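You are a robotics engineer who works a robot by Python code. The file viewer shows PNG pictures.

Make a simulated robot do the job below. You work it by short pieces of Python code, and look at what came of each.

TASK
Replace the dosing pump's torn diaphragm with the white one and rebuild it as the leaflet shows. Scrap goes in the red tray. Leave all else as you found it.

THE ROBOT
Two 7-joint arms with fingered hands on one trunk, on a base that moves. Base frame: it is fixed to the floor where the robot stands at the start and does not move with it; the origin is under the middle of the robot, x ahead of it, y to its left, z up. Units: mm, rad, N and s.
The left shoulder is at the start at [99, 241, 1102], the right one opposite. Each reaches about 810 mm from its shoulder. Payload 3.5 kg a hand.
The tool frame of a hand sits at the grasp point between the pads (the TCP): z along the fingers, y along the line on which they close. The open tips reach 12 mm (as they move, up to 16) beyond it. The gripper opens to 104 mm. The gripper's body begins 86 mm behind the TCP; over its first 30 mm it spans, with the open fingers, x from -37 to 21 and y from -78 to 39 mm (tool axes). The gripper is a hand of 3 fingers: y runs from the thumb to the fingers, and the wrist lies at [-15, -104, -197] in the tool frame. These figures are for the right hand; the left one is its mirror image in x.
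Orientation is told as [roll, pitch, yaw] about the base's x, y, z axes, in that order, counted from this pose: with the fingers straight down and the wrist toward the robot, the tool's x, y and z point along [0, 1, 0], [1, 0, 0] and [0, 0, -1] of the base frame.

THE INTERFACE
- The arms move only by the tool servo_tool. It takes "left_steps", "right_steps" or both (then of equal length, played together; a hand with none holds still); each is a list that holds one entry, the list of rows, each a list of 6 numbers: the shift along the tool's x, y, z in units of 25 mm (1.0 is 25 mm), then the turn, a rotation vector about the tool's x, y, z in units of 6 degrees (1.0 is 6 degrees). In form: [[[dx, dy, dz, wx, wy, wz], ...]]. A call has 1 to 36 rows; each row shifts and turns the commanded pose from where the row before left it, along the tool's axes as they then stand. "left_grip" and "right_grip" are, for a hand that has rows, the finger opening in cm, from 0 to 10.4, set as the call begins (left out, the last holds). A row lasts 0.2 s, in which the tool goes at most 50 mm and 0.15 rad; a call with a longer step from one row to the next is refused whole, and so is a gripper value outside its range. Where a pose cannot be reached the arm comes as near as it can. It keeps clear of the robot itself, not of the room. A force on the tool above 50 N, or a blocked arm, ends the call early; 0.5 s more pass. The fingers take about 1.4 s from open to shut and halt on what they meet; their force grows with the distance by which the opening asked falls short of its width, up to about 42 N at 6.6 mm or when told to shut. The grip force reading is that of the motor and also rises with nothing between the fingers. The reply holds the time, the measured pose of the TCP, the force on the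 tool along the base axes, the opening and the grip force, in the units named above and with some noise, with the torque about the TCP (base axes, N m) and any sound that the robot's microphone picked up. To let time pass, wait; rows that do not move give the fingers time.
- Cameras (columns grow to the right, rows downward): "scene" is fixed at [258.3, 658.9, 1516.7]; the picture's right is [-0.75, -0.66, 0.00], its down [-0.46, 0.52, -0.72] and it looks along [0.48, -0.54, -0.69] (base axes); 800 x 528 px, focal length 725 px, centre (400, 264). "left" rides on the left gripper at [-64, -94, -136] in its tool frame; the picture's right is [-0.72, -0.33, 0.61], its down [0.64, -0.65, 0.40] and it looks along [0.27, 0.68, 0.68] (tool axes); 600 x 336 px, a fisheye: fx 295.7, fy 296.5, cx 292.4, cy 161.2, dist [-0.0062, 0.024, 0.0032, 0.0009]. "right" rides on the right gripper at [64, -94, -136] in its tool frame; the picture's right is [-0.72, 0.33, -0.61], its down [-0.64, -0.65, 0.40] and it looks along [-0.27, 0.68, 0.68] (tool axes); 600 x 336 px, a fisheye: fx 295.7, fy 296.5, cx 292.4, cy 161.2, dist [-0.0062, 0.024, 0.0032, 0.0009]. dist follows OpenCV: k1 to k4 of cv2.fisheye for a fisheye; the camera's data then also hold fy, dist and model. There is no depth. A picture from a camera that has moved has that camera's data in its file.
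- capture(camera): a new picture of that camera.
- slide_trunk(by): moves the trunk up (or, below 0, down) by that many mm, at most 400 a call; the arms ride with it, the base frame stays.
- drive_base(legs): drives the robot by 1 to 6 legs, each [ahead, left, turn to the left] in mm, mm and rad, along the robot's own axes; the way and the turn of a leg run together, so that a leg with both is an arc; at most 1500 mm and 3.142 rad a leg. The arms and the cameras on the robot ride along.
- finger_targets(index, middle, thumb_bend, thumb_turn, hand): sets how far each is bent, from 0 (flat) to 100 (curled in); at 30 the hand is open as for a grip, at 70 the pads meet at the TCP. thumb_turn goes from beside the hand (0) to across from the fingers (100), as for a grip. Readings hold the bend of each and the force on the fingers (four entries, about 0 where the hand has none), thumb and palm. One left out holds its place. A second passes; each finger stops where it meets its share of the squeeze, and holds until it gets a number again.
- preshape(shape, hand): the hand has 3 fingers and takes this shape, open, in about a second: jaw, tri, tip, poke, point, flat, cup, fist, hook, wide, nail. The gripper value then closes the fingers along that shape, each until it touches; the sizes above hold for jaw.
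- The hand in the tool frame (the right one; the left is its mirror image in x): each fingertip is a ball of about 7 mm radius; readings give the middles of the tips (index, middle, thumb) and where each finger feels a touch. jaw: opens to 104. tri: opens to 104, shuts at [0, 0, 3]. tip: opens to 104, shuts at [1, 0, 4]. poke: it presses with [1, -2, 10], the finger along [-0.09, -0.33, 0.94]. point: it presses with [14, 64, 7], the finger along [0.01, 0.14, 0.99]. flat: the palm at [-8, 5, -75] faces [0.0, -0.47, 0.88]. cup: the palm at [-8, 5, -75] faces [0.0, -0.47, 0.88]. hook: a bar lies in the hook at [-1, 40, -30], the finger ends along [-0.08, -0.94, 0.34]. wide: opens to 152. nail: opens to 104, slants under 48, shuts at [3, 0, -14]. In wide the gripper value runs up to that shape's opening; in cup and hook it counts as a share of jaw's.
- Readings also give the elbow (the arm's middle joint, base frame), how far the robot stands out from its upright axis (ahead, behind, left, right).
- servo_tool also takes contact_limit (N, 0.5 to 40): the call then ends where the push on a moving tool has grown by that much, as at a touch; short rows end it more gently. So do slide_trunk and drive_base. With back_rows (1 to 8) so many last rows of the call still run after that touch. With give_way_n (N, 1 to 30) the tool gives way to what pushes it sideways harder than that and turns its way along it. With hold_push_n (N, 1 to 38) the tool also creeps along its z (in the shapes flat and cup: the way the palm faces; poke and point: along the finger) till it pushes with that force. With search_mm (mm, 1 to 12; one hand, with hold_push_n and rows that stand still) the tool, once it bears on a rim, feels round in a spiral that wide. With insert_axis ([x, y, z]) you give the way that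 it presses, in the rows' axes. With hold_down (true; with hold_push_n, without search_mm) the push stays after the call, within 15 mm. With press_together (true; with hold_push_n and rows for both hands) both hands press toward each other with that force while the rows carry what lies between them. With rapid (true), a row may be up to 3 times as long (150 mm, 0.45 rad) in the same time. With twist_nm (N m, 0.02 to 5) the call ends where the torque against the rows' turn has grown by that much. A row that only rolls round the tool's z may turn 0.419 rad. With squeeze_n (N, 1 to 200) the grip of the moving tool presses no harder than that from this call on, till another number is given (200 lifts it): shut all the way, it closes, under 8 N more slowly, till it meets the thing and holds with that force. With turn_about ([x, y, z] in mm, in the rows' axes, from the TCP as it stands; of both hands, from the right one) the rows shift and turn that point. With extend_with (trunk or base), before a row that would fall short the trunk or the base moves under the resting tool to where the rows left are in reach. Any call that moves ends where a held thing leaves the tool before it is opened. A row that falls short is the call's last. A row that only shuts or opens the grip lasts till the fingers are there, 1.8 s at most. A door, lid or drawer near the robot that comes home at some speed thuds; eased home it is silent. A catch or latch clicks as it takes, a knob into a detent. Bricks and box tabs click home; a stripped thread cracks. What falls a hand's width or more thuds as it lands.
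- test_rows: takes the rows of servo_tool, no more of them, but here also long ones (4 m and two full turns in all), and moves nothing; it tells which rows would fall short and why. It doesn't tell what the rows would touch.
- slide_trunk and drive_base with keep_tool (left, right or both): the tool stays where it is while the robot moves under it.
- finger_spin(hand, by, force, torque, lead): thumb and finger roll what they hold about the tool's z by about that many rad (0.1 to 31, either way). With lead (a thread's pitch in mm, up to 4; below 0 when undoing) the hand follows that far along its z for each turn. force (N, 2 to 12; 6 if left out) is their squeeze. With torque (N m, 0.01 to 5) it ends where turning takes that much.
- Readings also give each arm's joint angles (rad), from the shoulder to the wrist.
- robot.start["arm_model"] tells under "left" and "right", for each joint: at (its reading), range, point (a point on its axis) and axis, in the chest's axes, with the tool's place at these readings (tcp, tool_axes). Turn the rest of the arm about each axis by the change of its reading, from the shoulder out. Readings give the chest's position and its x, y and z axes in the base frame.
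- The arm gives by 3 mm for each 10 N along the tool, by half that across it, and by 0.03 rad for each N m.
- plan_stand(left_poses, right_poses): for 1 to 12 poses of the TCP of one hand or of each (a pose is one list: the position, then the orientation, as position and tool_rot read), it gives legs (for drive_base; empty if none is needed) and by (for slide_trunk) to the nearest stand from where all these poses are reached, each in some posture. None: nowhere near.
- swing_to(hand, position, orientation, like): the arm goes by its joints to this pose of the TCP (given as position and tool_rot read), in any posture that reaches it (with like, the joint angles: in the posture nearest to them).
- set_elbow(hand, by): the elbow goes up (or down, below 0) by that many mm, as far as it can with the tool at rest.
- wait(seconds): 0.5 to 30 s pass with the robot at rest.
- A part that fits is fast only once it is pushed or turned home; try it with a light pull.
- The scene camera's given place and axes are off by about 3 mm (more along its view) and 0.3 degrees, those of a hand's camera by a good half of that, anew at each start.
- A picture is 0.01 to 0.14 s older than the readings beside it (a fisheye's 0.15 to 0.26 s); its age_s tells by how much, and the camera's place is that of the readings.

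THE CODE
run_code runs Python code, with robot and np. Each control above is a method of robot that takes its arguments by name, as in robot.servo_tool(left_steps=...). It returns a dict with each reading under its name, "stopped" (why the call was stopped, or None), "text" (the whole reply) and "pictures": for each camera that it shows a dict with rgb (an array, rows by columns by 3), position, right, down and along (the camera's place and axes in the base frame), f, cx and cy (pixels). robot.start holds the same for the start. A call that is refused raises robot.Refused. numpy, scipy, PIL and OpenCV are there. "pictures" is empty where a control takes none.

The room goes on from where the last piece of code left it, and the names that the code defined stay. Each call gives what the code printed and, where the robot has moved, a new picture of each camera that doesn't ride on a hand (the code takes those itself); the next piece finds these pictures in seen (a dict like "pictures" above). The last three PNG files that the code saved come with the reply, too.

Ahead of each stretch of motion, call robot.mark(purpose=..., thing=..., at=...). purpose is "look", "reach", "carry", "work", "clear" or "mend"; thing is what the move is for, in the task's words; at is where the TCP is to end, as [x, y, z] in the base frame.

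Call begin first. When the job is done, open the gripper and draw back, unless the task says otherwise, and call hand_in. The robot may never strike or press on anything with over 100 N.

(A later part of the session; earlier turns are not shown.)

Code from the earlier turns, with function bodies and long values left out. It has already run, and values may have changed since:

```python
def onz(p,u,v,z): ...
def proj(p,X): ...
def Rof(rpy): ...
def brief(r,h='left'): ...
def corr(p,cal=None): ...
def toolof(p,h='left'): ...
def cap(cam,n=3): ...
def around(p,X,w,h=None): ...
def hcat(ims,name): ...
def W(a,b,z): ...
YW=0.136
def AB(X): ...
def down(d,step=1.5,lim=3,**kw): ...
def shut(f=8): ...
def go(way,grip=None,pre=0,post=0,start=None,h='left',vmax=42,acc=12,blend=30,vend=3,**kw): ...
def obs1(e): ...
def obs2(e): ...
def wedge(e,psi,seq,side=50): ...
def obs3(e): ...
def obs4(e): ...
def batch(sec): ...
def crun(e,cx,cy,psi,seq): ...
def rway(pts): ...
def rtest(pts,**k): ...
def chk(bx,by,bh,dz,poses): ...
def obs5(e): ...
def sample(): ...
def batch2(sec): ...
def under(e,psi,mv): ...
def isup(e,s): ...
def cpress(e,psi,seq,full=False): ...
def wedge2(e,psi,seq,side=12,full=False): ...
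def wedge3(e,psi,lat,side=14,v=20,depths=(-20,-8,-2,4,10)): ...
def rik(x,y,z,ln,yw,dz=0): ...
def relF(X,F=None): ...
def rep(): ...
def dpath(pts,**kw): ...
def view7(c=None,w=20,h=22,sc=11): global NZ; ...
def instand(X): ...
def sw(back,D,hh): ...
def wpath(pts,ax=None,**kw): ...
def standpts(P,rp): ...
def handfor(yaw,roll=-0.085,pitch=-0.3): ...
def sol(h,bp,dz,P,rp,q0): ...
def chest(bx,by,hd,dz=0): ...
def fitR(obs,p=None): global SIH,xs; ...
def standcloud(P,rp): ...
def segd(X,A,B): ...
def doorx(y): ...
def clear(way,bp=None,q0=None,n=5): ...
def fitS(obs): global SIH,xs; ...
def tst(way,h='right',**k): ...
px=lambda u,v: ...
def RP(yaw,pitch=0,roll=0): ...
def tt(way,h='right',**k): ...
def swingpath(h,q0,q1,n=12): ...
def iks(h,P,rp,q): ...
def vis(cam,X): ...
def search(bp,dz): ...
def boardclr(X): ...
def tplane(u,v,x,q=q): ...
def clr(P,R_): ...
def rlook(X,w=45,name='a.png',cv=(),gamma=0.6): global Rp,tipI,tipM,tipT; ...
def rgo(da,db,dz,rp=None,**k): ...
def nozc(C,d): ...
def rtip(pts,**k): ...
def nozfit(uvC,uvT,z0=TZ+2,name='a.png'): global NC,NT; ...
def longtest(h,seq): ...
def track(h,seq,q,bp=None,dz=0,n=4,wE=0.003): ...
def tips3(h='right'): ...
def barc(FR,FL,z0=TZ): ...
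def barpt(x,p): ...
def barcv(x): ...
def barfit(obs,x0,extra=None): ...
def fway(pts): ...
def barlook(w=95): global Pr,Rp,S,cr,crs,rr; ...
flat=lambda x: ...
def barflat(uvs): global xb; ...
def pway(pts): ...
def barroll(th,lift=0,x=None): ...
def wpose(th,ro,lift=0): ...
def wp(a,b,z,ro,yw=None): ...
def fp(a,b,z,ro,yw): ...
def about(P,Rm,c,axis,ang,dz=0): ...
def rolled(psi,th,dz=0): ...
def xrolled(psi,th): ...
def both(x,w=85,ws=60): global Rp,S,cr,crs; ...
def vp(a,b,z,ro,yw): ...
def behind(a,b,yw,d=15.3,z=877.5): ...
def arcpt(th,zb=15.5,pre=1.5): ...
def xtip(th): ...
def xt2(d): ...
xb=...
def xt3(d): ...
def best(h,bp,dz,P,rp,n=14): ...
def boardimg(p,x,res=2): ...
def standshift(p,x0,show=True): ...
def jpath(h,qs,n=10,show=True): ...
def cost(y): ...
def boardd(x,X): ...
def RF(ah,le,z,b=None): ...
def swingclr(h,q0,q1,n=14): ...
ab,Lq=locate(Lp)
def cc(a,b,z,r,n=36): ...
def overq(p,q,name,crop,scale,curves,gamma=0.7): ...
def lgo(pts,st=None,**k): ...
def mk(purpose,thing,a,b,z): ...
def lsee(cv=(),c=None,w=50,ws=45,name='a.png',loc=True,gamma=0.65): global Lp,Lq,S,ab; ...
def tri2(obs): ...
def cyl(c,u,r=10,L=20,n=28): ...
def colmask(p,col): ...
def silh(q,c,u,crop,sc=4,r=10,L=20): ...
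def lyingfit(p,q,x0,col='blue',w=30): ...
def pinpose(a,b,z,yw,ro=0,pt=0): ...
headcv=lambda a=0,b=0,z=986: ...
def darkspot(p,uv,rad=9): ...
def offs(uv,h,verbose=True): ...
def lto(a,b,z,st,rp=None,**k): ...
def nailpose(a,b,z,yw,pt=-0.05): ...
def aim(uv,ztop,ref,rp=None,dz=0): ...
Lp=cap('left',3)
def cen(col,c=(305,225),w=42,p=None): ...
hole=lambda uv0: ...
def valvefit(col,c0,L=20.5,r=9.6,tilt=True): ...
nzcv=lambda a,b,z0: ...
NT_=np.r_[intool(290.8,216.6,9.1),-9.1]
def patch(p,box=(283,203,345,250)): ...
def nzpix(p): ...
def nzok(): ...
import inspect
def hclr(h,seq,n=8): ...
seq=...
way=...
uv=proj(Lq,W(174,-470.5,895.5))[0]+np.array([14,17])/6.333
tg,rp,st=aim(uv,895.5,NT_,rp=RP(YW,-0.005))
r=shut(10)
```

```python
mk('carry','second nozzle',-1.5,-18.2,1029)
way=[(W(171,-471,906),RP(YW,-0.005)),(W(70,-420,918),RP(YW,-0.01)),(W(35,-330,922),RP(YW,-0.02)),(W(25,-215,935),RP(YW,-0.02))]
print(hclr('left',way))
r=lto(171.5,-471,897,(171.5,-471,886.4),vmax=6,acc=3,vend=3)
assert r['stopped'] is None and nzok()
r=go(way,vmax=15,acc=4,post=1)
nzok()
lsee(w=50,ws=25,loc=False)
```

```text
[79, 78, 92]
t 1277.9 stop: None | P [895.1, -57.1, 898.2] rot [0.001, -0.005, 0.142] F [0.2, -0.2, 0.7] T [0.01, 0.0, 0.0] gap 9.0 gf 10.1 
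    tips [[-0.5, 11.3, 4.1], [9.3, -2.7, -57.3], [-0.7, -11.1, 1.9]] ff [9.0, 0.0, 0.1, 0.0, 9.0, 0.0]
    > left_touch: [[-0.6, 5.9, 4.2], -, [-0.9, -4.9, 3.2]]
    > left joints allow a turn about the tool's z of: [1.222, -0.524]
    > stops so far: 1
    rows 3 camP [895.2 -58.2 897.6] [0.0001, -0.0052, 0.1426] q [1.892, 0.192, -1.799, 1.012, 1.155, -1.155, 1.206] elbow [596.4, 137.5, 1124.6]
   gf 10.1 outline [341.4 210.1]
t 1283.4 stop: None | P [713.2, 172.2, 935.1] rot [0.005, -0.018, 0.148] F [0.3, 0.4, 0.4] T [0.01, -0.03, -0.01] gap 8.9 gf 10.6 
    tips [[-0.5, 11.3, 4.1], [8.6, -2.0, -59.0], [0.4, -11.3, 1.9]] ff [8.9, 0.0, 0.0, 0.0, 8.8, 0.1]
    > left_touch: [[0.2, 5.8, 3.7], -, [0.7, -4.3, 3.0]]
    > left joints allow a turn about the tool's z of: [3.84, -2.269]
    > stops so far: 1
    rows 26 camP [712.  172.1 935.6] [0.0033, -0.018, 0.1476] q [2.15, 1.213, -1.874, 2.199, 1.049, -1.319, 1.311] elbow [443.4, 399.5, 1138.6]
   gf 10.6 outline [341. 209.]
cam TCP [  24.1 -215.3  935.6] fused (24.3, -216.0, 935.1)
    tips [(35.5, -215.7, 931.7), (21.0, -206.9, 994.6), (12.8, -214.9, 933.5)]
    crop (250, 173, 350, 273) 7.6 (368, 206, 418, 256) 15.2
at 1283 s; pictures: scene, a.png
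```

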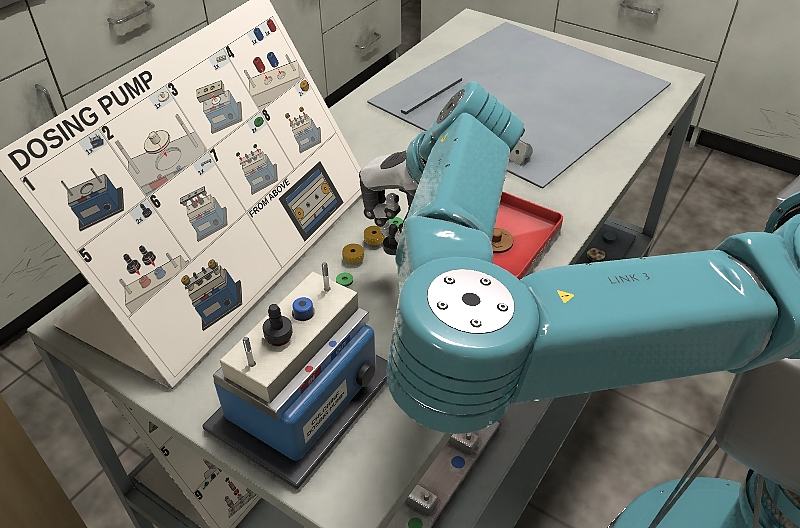

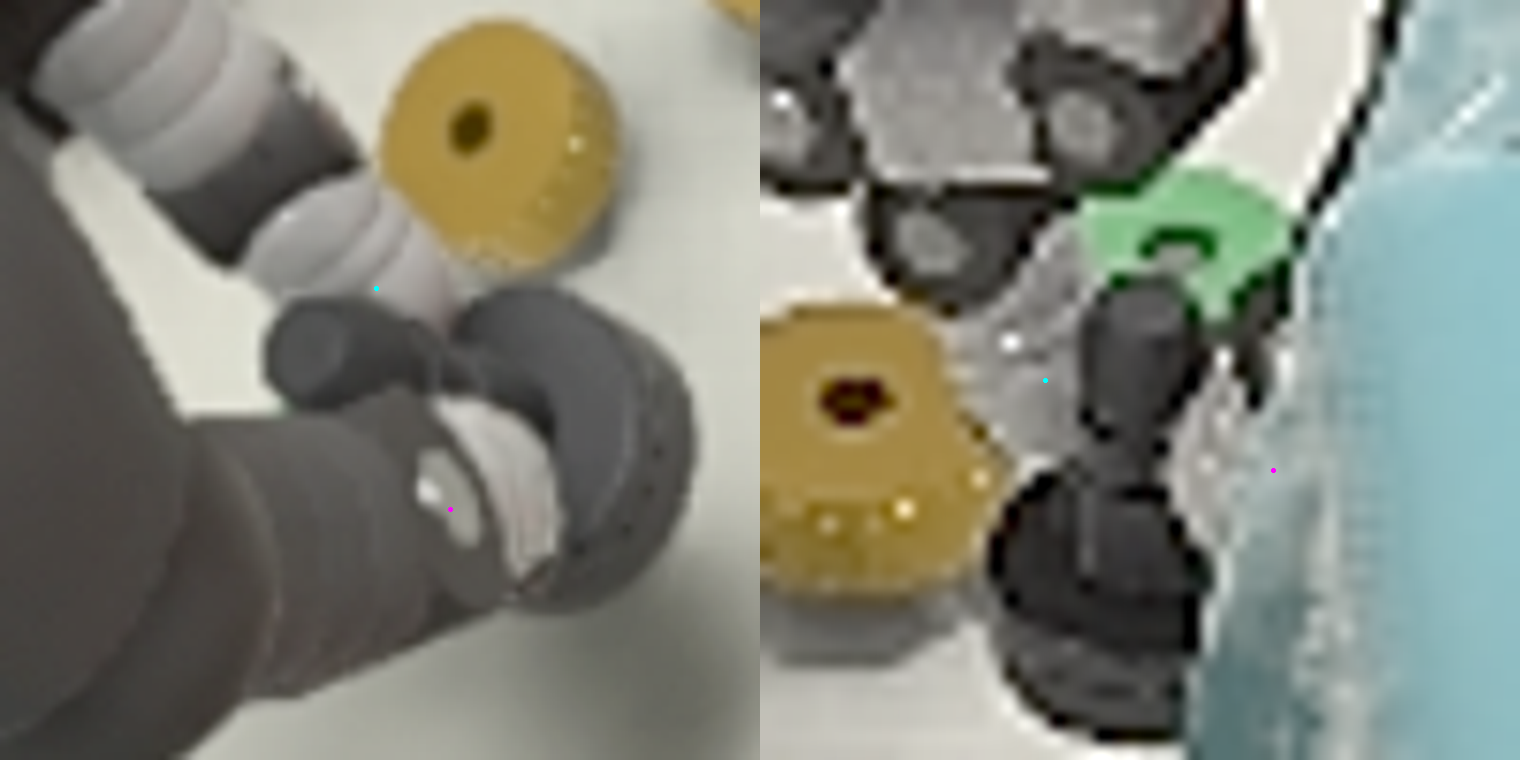

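```python
rp=RP(YW,-0.02)
r=go([(W(14,-165,1020),rp),(W(7,-115,1057),rp),(W(-0.5,-22,1058),rp),(W(-1.0,-18.4,1045),rp),(W(-1.0,-18.4,1031),rp)],vmax=15,acc=4,post=2,blend=12)
nzok()
lsee(nzcv(0.2,-19,992.6+12),c=(0,-10,1010),w=70,ws=40)
```

```text
t 1288.3 stop: None | P [658.9, 364.7, 1029.8] rot [-0.002, -0.023, 0.143] F [0.1, -0.5, 0.4] T [0.01, 0.0, 0.01] gap 9.6 gf 10.1 
    tips [[-1.8, 9.4, 4.1], [8.6, -2.0, -59.0], [0.3, -10.8, 1.8]] ff [8.5, 0.0, 0.1, 0.0, 8.5, 0.0]
    > left_mean force: [0.05, 0.02, -0.62]
    > left_touch: [[0.0, 5.2, 3.4], -, [0.5, -5.5, 3.3]]
    > right_mean force: [0.16, 0.11, 0.03]
    > left joints allow a turn about the tool's z of: [2.269, -1.047]
    > stops so far: 1
    rows 22 camP [ 659.4  363.9 1029.7] [-0.002, -0.0224, 0.1412] q [2.482, 1.696, -1.74, 1.993, 1.368, -1.491, 0.508] elbow [319.1, 441.9, 1091.0]
   gf 10.1 outline [349.5 210.7]
    red (array([334.39, 307.26]), 60)    blue (array([374.26, 281.9 ]), 72)
    shift [ 0.05 -0.3   0.31] res [-0.15 -0.15  0.15  0.13] TCP a,b,z [  -0.43  -18.22 1030.03] yaw -0.003
    tips [(9.1, -20.1, 1026.1), (-3.7, -9.5, 1088.9), (-11.2, -17.9, 1028.0)]
    crop (239, 168, 379, 308) 5.428571428571429 (254, 260, 334, 340) 9.5
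at 1288 s; pictures: scene, a.png
```

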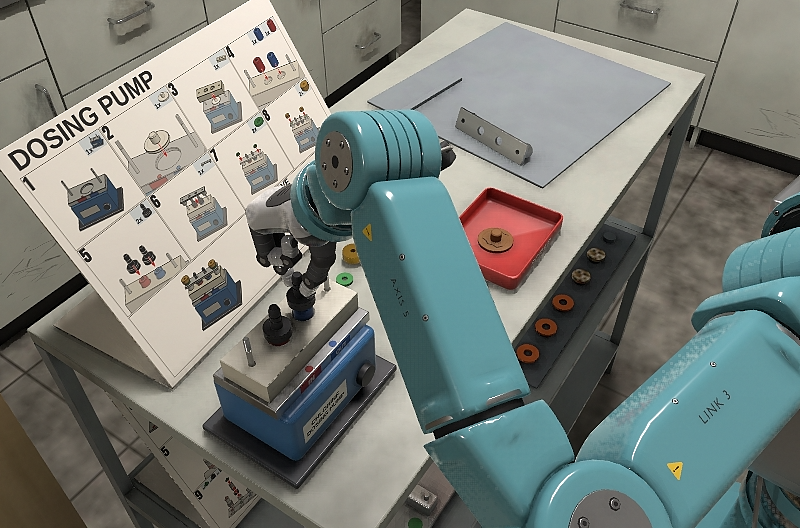

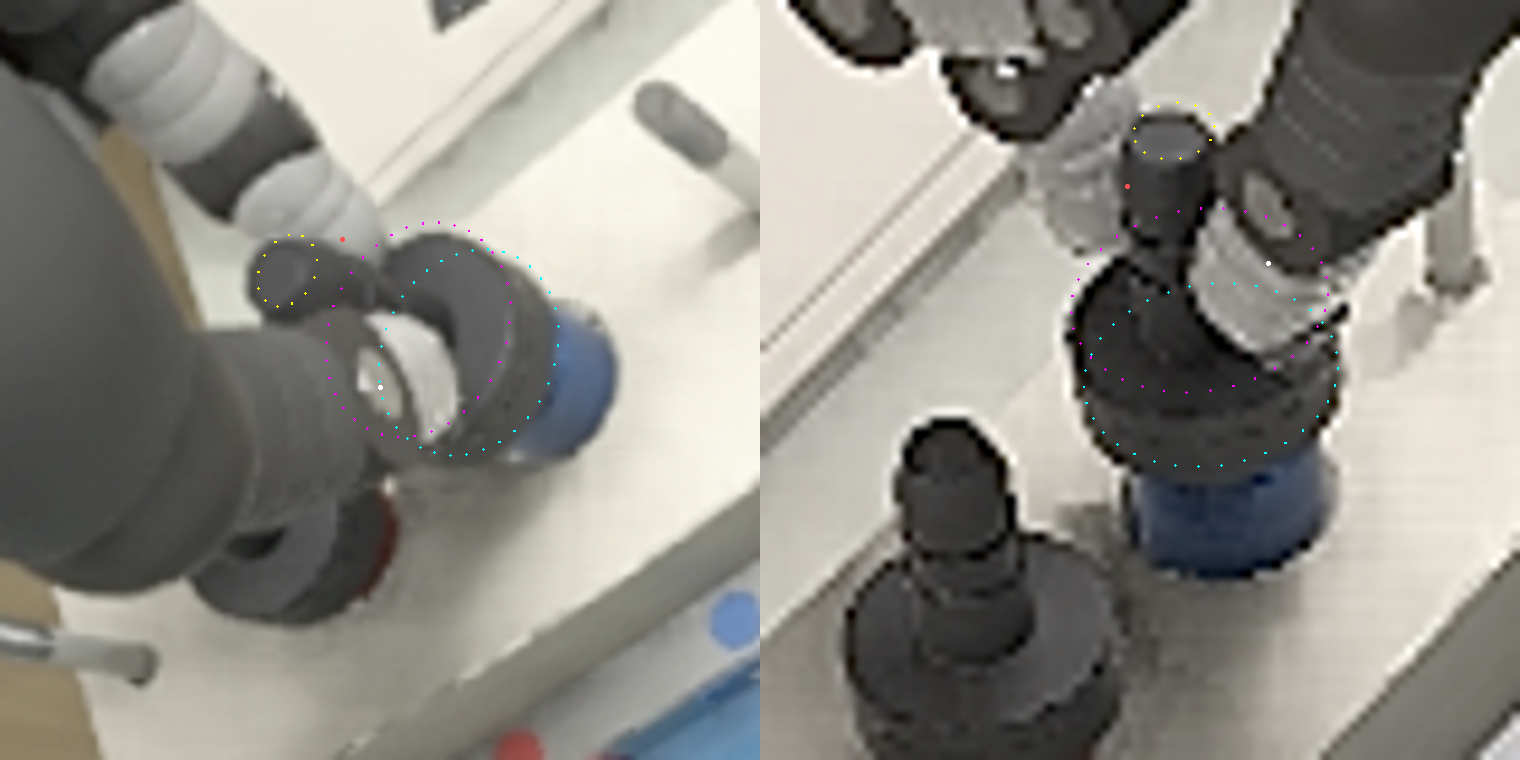

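```python
r=lto(-0.7,-19.2,1026.5,(-0.43,-18.22,1030.0),vmax=3,acc=2,vend=1,post=2,contact_limit=2.5)
z=lsee(c=(0,-10,1010),w=70,ws=40)[2]
lsee(nzcv(0.2,-19,z-26.3),c=(0,-10,1010),w=70,ws=40)
```

```text
t 1289.3 stop: None | P [660.0, 364.1, 1026.5] rot [-0.002, -0.023, 0.143] F [0.5, -0.6, -1.0] T [0.02, 0.03, -0.01] gap 9.6 gf 9.8 
    tips [[-1.8, 9.4, 4.1], [8.6, -2.0, -59.0], [0.3, -10.8, 1.8]] ff [8.5, 0.1, 0.0, 0.0, 8.4, 0.1]
    > left_mean force: [-0.07, 0.26, -0.44]
    > left_touch: [[-0.4, 7.0, 2.5], -, [0.2, -5.5, 3.1]]
    > right_mean force: [0.15, 0.03, -0.02]
    > left joints allow a turn about the tool's z of: [2.094, -1.047]
    > stops so far: 1
    rows 2 camP [ 658.4  362.6 1025.7] [-0.0028, -0.021, 0.1422] q [2.477, 1.702, -1.744, 2.002, 1.363, -1.484, 0.513] elbow [317.4, 443.1, 1089.2]
    red (array([331.09, 307.3 ]), 60)    blue (array([371.18, 281.85]), 73)
    shift [0.87 0.11 1.  ] res [-0.2  -0.17  0.18  0.13] TCP a,b,z [  -0.71  -19.11 1026.72] yaw -0.0019
    tips [(8.8, -20.9, 1022.8), (-3.9, -10.3, 1085.6), (-11.5, -18.8, 1024.7)]
    crop (235, 167, 375, 307) 5.428571428571429 (254, 260, 334, 340) 9.5
    red (array([331.07, 307.29]), 61)    blue (array([371.18, 281.86]), 72)
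    shift [0.87 0.12 0.99] res [-0.19 -0.15  0.17  0.12] TCP a,b,z [  -0.7   -19.11 1026.7 ] yaw -0.0019
    tips [(8.8, -20.9, 1022.8), (-3.9, -10.3, 1085.6), (-11.5, -18.8, 1024.7)]
    crop (235, 167, 375, 307) 5.428571428571429 (254, 260, 334, 340) 9.5
at 1289 s; pictures: scene, a.png
```

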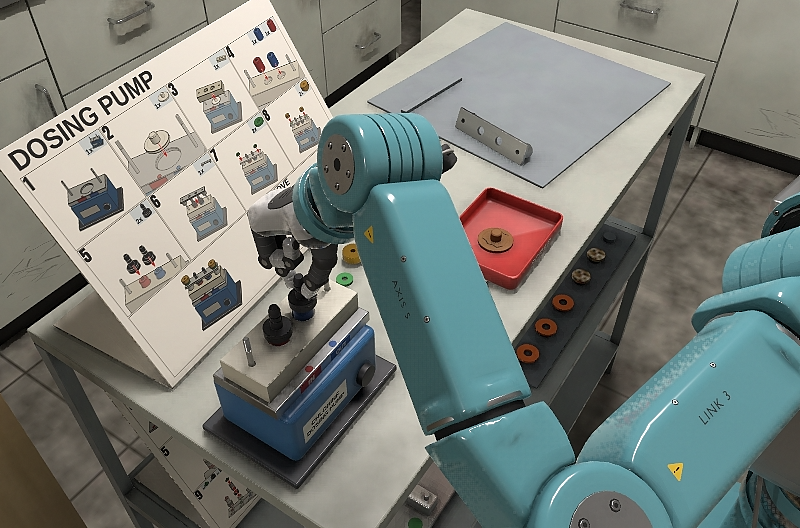

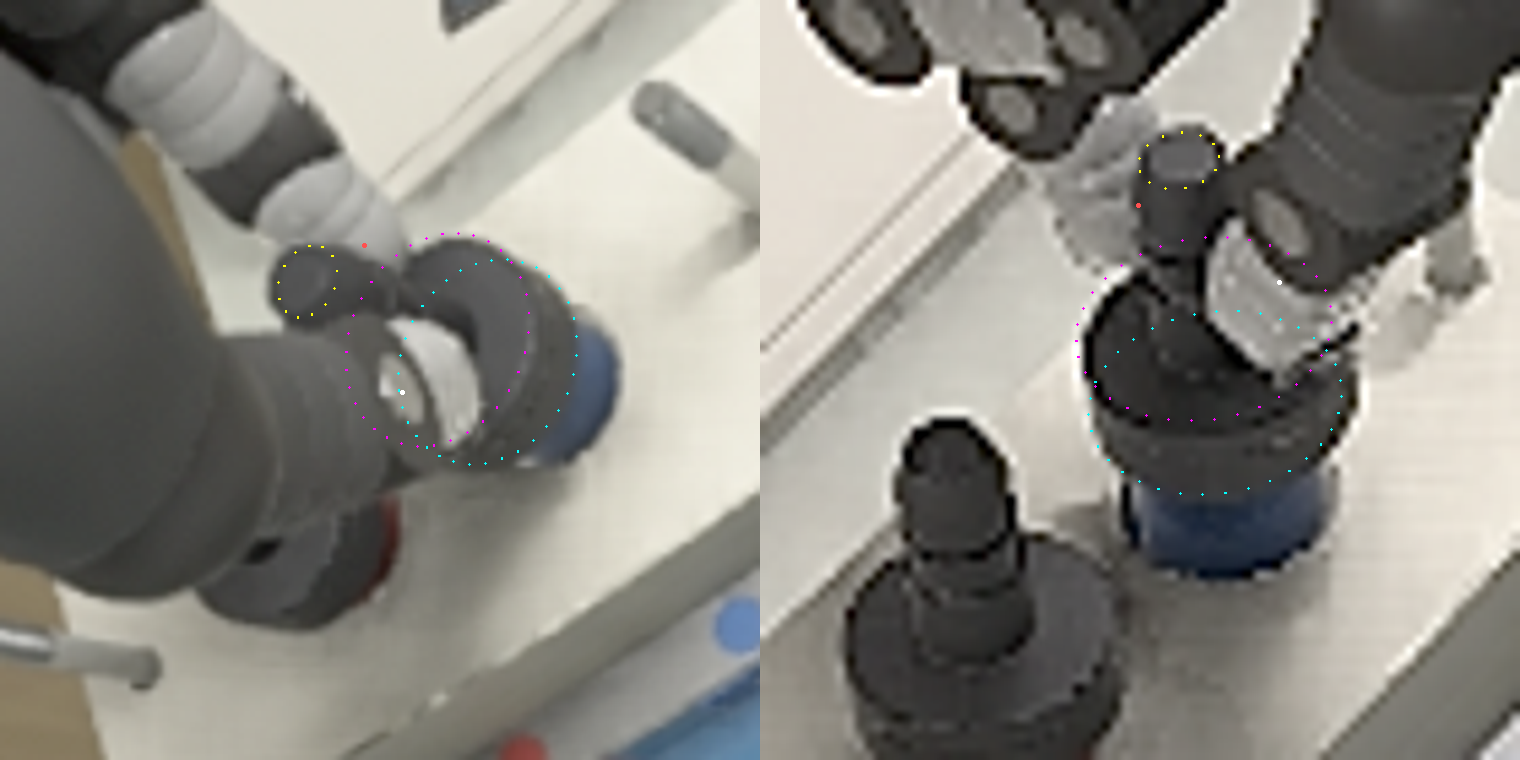

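```python
r=down(9,step=1,lim=1.7)
lsee(nzcv(0.2,-19,992.6),c=(0,-10,1005),w=70,ws=40)
```

```text
t 1291.4 stop: None | P [658.9, 362.6, 1020.1] rot [-0.002, -0.023, 0.143] F [0.8, 0.4, 0.2] T [0.0, -0.03, -0.01] gap 9.7 gf 10.6 
    tips [[-1.8, 9.4, 4.1], [8.6, -2.0, -59.0], [0.3, -10.8, 1.8]] ff [8.7, 0.0, 0.1, 0.1, 8.5, 0.1]
    > left_touch: [[-0.5, 5.6, 3.1], -, [-0.1, -6.3, 3.6]]
    > left joints allow a turn about the tool's z of: [2.094, -2.094]
    > stops so far: 1
    camP [ 657.2  361.4 1018.1] [-0.0008, -0.0217, 0.1419]
    red (array([324.55, 307.19]), 62)    blue (array([365.42, 281.14]), 78)
    shift [1.91 0.19 0.95] res [-0.19 -0.24  0.16  0.18] TCP a,b,z [  -1.18  -20.22 1019.05] yaw -0.0021
    tips [(8.3, -22.0, 1015.2), (-4.4, -11.6, 1078.0), (-11.9, -19.9, 1017.0)]
    crop (231, 166, 371, 306) 5.428571428571429 (255, 264, 335, 344) 9.5
at 1293 s; pictures: scene, a.png
```

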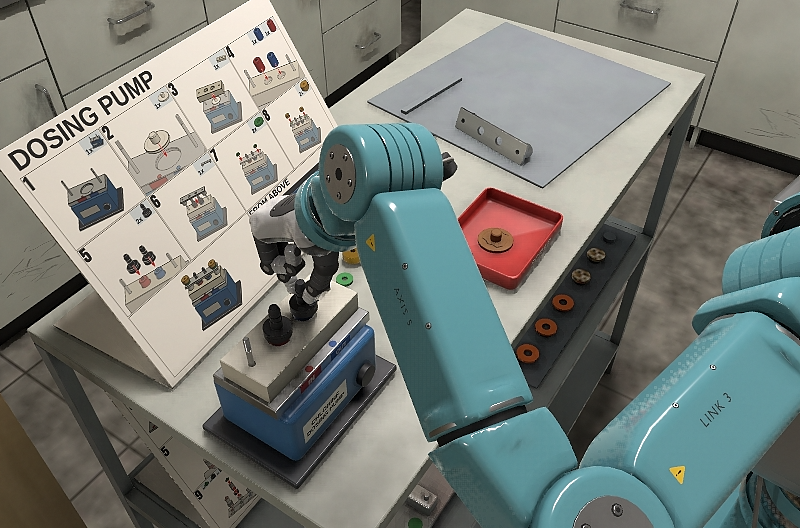

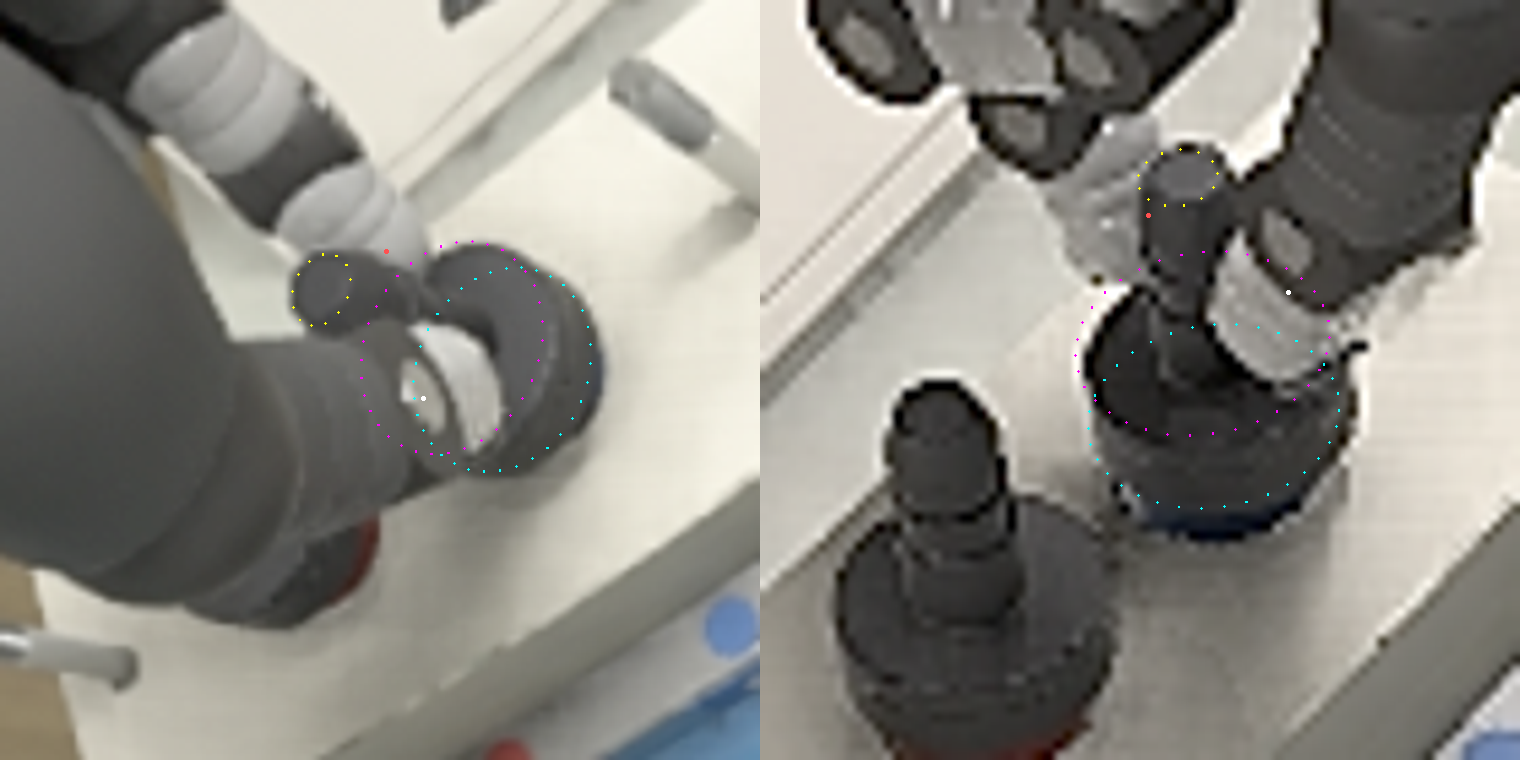

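```python
r=down(2,step=1,lim=1.7)
brief(robot.wait(seconds=0.5))
lsee(nzcv(0.2,-19,992.6),c=(0,-10,1005),w=70,ws=40)
```

```text
t 1293.8 stop: stopped in row 2 (left hand): the force on the tool changed by as much as was asked; the commanded pose now lies on the row's line, as far along as the tool got | P [659.1, 362.5, 1019.7] rot [-0.002, -0.023, 0.143] F [0.5, 0.2, 0.2] T [0.0, 0.0, 0.01] gap 9.0 gf 10.4 
    tips [[-0.2, 10.0, 3.3], [8.6, -2.0, -59.0], [0.1, -11.0, 3.2]] ff [8.9, 0.1, 0.0, 0.1, 8.6, 0.1]
    > left_touch: [[-1.6, 6.0, 3.7], -, [-0.4, -6.1, 3.5]]
    > left joints allow a turn about the tool's z of: [2.094, -2.094]
    > stops so far: 1
    > stopped in row 2 (left hand): the force on the tool changed by as much as was asked; the commanded pose now lies on the row's line, as far along as the tool got
    camP [ 657.3  361.4 1017.7] [-0.0008, -0.0214, 0.142]
t 1294.3 stop: None | P [659.1, 362.6, 1019.6] rot [-0.002, -0.023, 0.143] F [-0.3, 0.4, 0.6] T [0.05, 0.02, 0.04] gap 9.0 gf 9.8 
    tips [[-0.2, 10.0, 3.3], [8.6, -2.0, -59.0], [0.1, -11.0, 3.2]] ff [8.9, 0.0, 0.0, 0.0, 8.7, 0.0]
    > left_mean force: [0.39, 0.51, 1.17]
    > left_touch: [[-1.3, 5.7, 2.8], -, [-1.2, -6.0, 3.2]]
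    > right_mean force: [0.19, -0.01, 0.02]
    > stops so far: 1
    red (array([324.22, 307.26]), 65)    blue (array([365.29, 281.35]), 79)
    shift [1.89 0.22 0.87] res [-0.13 -0.15  0.1   0.1 ] TCP a,b,z [  -1.01  -20.22 1018.56] yaw -0.0021
    tips [(9.1, -20.4, 1015.5), (-4.3, -11.6, 1077.5), (-11.9, -20.1, 1015.1)]
    crop (231, 166, 371, 306) 5.428571428571429 (255, 264, 335, 344) 9.5
at 1294 s; pictures: scene, a.png
```

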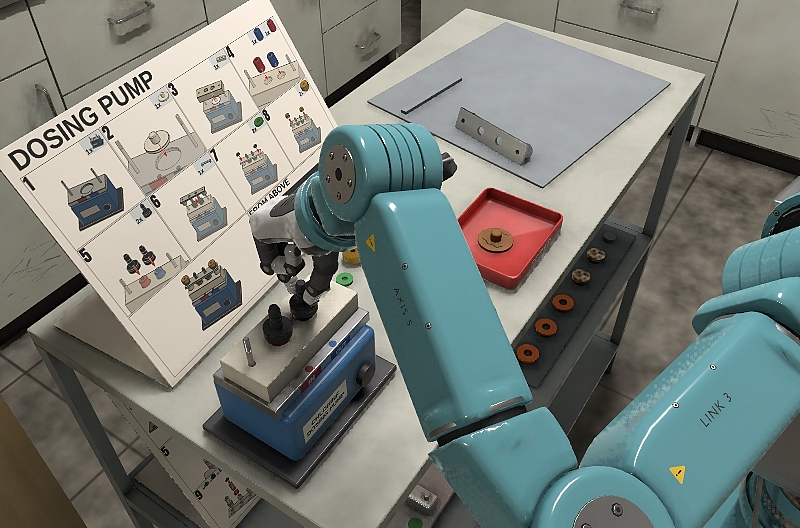

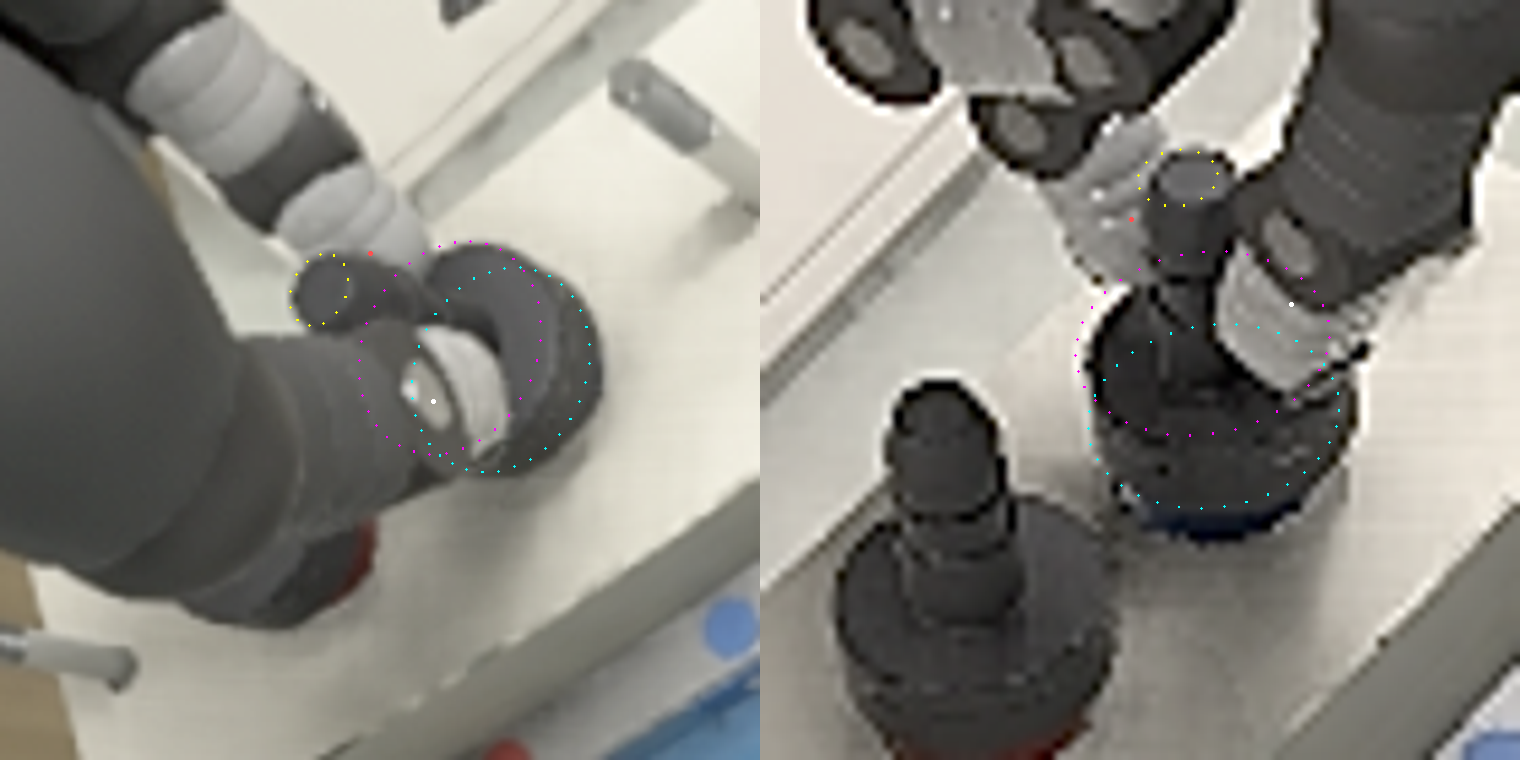

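```python
mk('clear','second nozzle',-1,-20,1060)
r=brief(robot.servo_tool(left_steps=[[[0]*6]*3],left_grip=2.8))
assert r['left_finger_gap']>24
r=lto(-1,-20,1062,(-1,-20.2,1018.5),vmax=14,acc=5,vend=3,post=2)
lsee(nzcv(0.2,-19,992.6)+nzcv(0.1,19,992.6),c=(0,0,1005),w=70,ws=40)
```

```text
t 1296.1 stop: None | P [657.5, 363.3, 1018.4] rot [-0.002, -0.023, 0.143] F [0.1, 0.6, 0.6] T [-0.03, -0.02, 0.03] gap 27.9 gf 0.1 
    tips [[0.2, 21.2, 3.9], [8.8, -3.9, -48.3], [-0.4, -21.4, 3.1]] ff [0.0, 0.1, 0.0, 0.0, 0.0, 0.1]
    > left_mean force: [-0.12, 0.24, 0.38]
    > right_mean force: [-0.09, 0.04, 0.07]
    > left joints allow a turn about the tool's z of: [2.094, -2.094]
    > stops so far: 1
t 1297.8 stop: None | P [659.1, 362.8, 1062.8] rot [-0.002, -0.023, 0.143] F [-0.1, -0.7, 0.4] T [0.03, -0.02, 0.01] gap 27.8 gf 0.0 
    tips [[0.2, 21.2, 3.9], [9.1, -3.9, -46.6], [-0.4, -21.4, 3.1]] ff [0.0, 0.1, 0.0, 0.0, 0.1, 0.0]
    > left_mean force: [0.02, -0.15, 0.3]
    > right_mean force: [0.25, -0.12, -0.22]
    > left joints allow a turn about the tool's z of: [1.92, -0.873]
    > stops so far: 1
    rows 6 camP [ 657.5  361.7 1061.3] [-0.0015, -0.0213, 0.1428] q [2.487, 1.641, -1.658, 1.946, 1.408, -1.569, 0.503] elbow [328.0, 441.1, 1102.2]
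    red (array([350.52, 307.97]), 48)    blue (array([386.65, 285.17]), 55)
    shift [ 1.1  -0.31  0.26] res [-0.08 -0.1   0.08  0.07] TCP a,b,z [  -1.58  -20.28 1061.6 ] yaw -0.0013
    tips [(19.7, -20.1, 1058.2), (-6.5, -11.1, 1108.1), (-22.9, -20.7, 1058.0)]
    crop (254, 186, 394, 326) 5.428571428571429 (248, 270, 328, 350) 9.5
at 1298 s; pictures: scene, a.png
```

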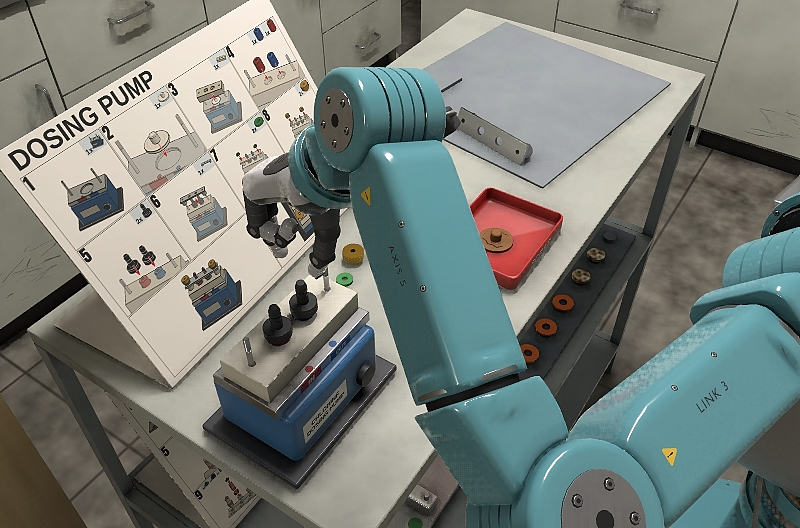

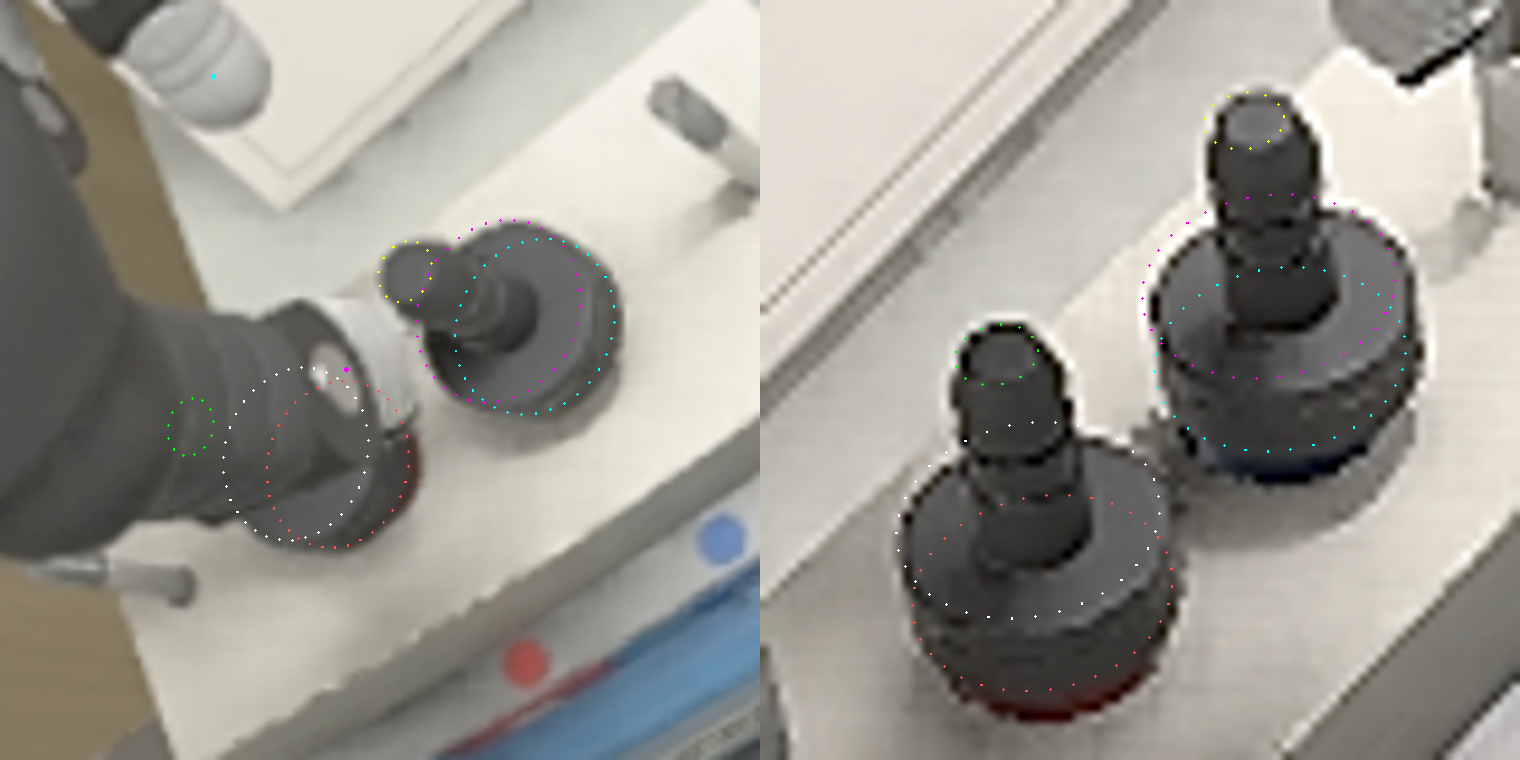

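```python
S=cap('scene',6);crs=around(S,xb[:3],55,45);print(crs,AB(xb[:3]))
a_=overq(S,corr(S),None,crs,9,barcv(xb),0.8);b_=overq(S,corr(S),None,crs,9,[],0.8);hcat([a_,b_],'a.png')
```

```text
(428, 92, 538, 182) (63.5, -522.7, 882.4)
at 1298 s; pictures: a.png
```

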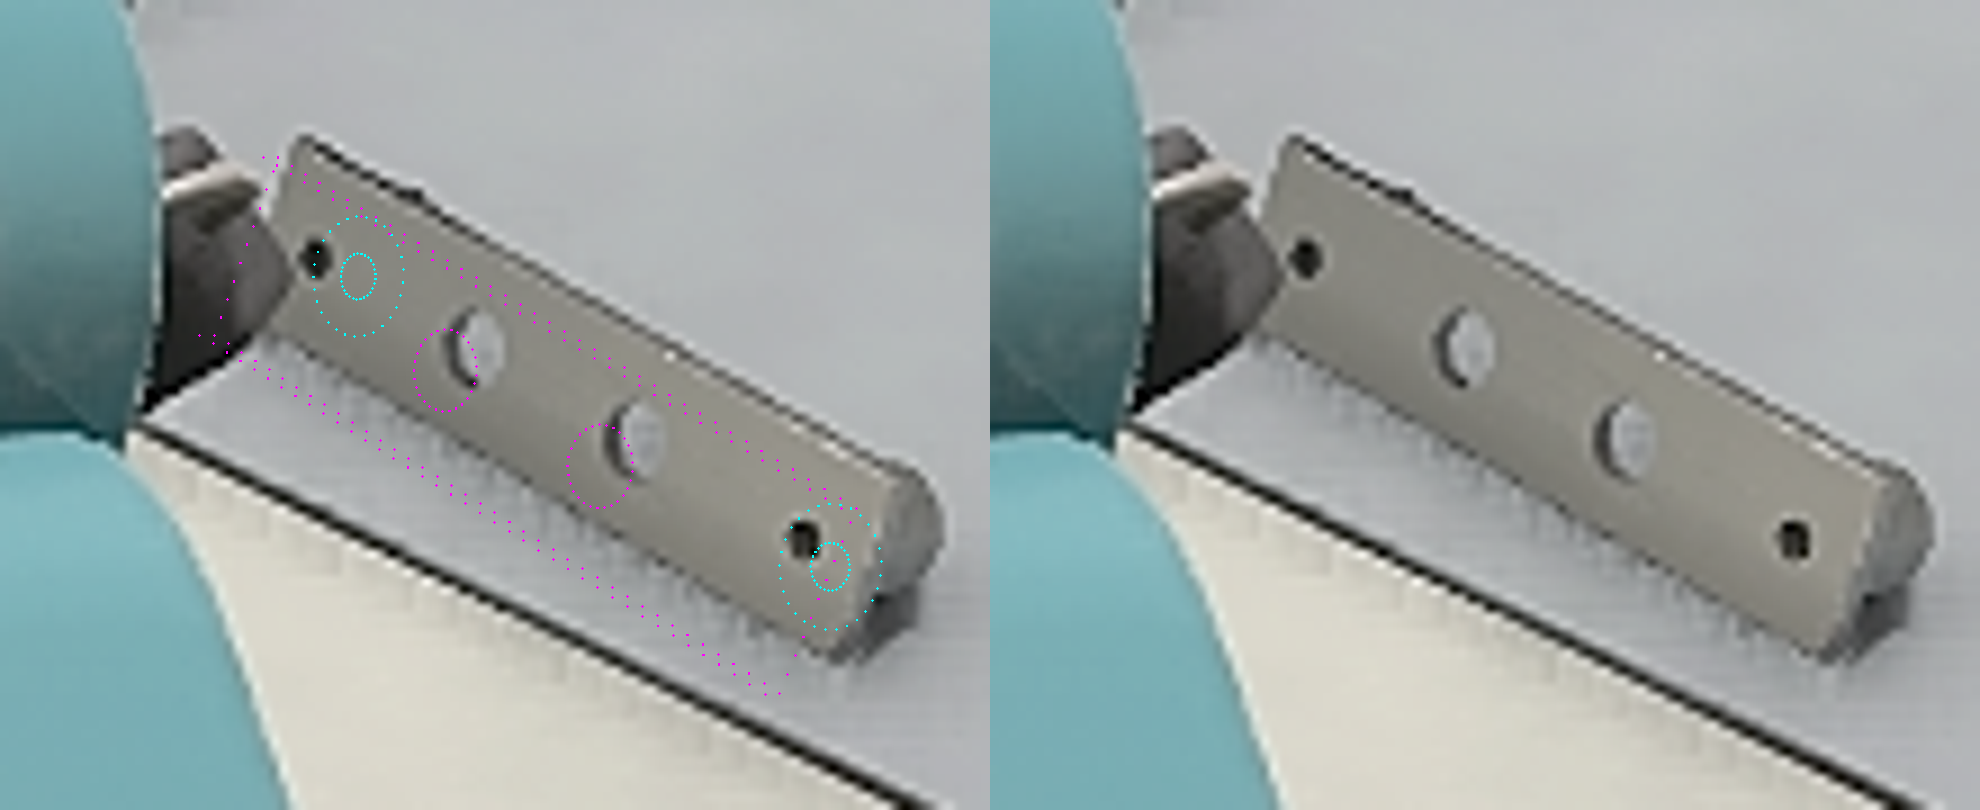

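```python
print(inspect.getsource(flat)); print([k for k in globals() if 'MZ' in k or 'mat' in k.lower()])
def px(c,s,x,y): return np.array([c[0]+x/s-0.5,c[1]+y/s-0.5])
obs=[(S,b,px(crs,9,*uv)) for b,uv in [((58,0,0),(316,259)),((-58,0,0),(804,540)),((19,0,0),(472,349)),((-19,0,0),(633,440)),((-70,-17,0),(832,661)),((70,17,0),(297,141))]]
MZ=863
side=lambda x:np.array([barpt(x,[70,-17,4])[2]-MZ,barpt(x,[-70,-17,4])[2]-MZ,barpt(x,[58,-10.5,22])[2]-MZ])
xb2=barfit(obs,xb,side)
a_=overq(S,corr(S),None,crs,9,barcv(xb2),0.8);hcat([a_],'a.png')
print(side(xb2))
```

```text
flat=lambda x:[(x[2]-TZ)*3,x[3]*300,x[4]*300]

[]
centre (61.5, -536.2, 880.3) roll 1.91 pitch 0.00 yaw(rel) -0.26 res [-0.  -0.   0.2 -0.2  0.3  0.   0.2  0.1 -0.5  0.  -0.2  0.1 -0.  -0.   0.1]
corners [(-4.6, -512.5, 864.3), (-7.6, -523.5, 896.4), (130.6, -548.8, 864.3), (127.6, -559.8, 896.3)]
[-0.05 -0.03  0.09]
at 1298 s; pictures: a.png
```

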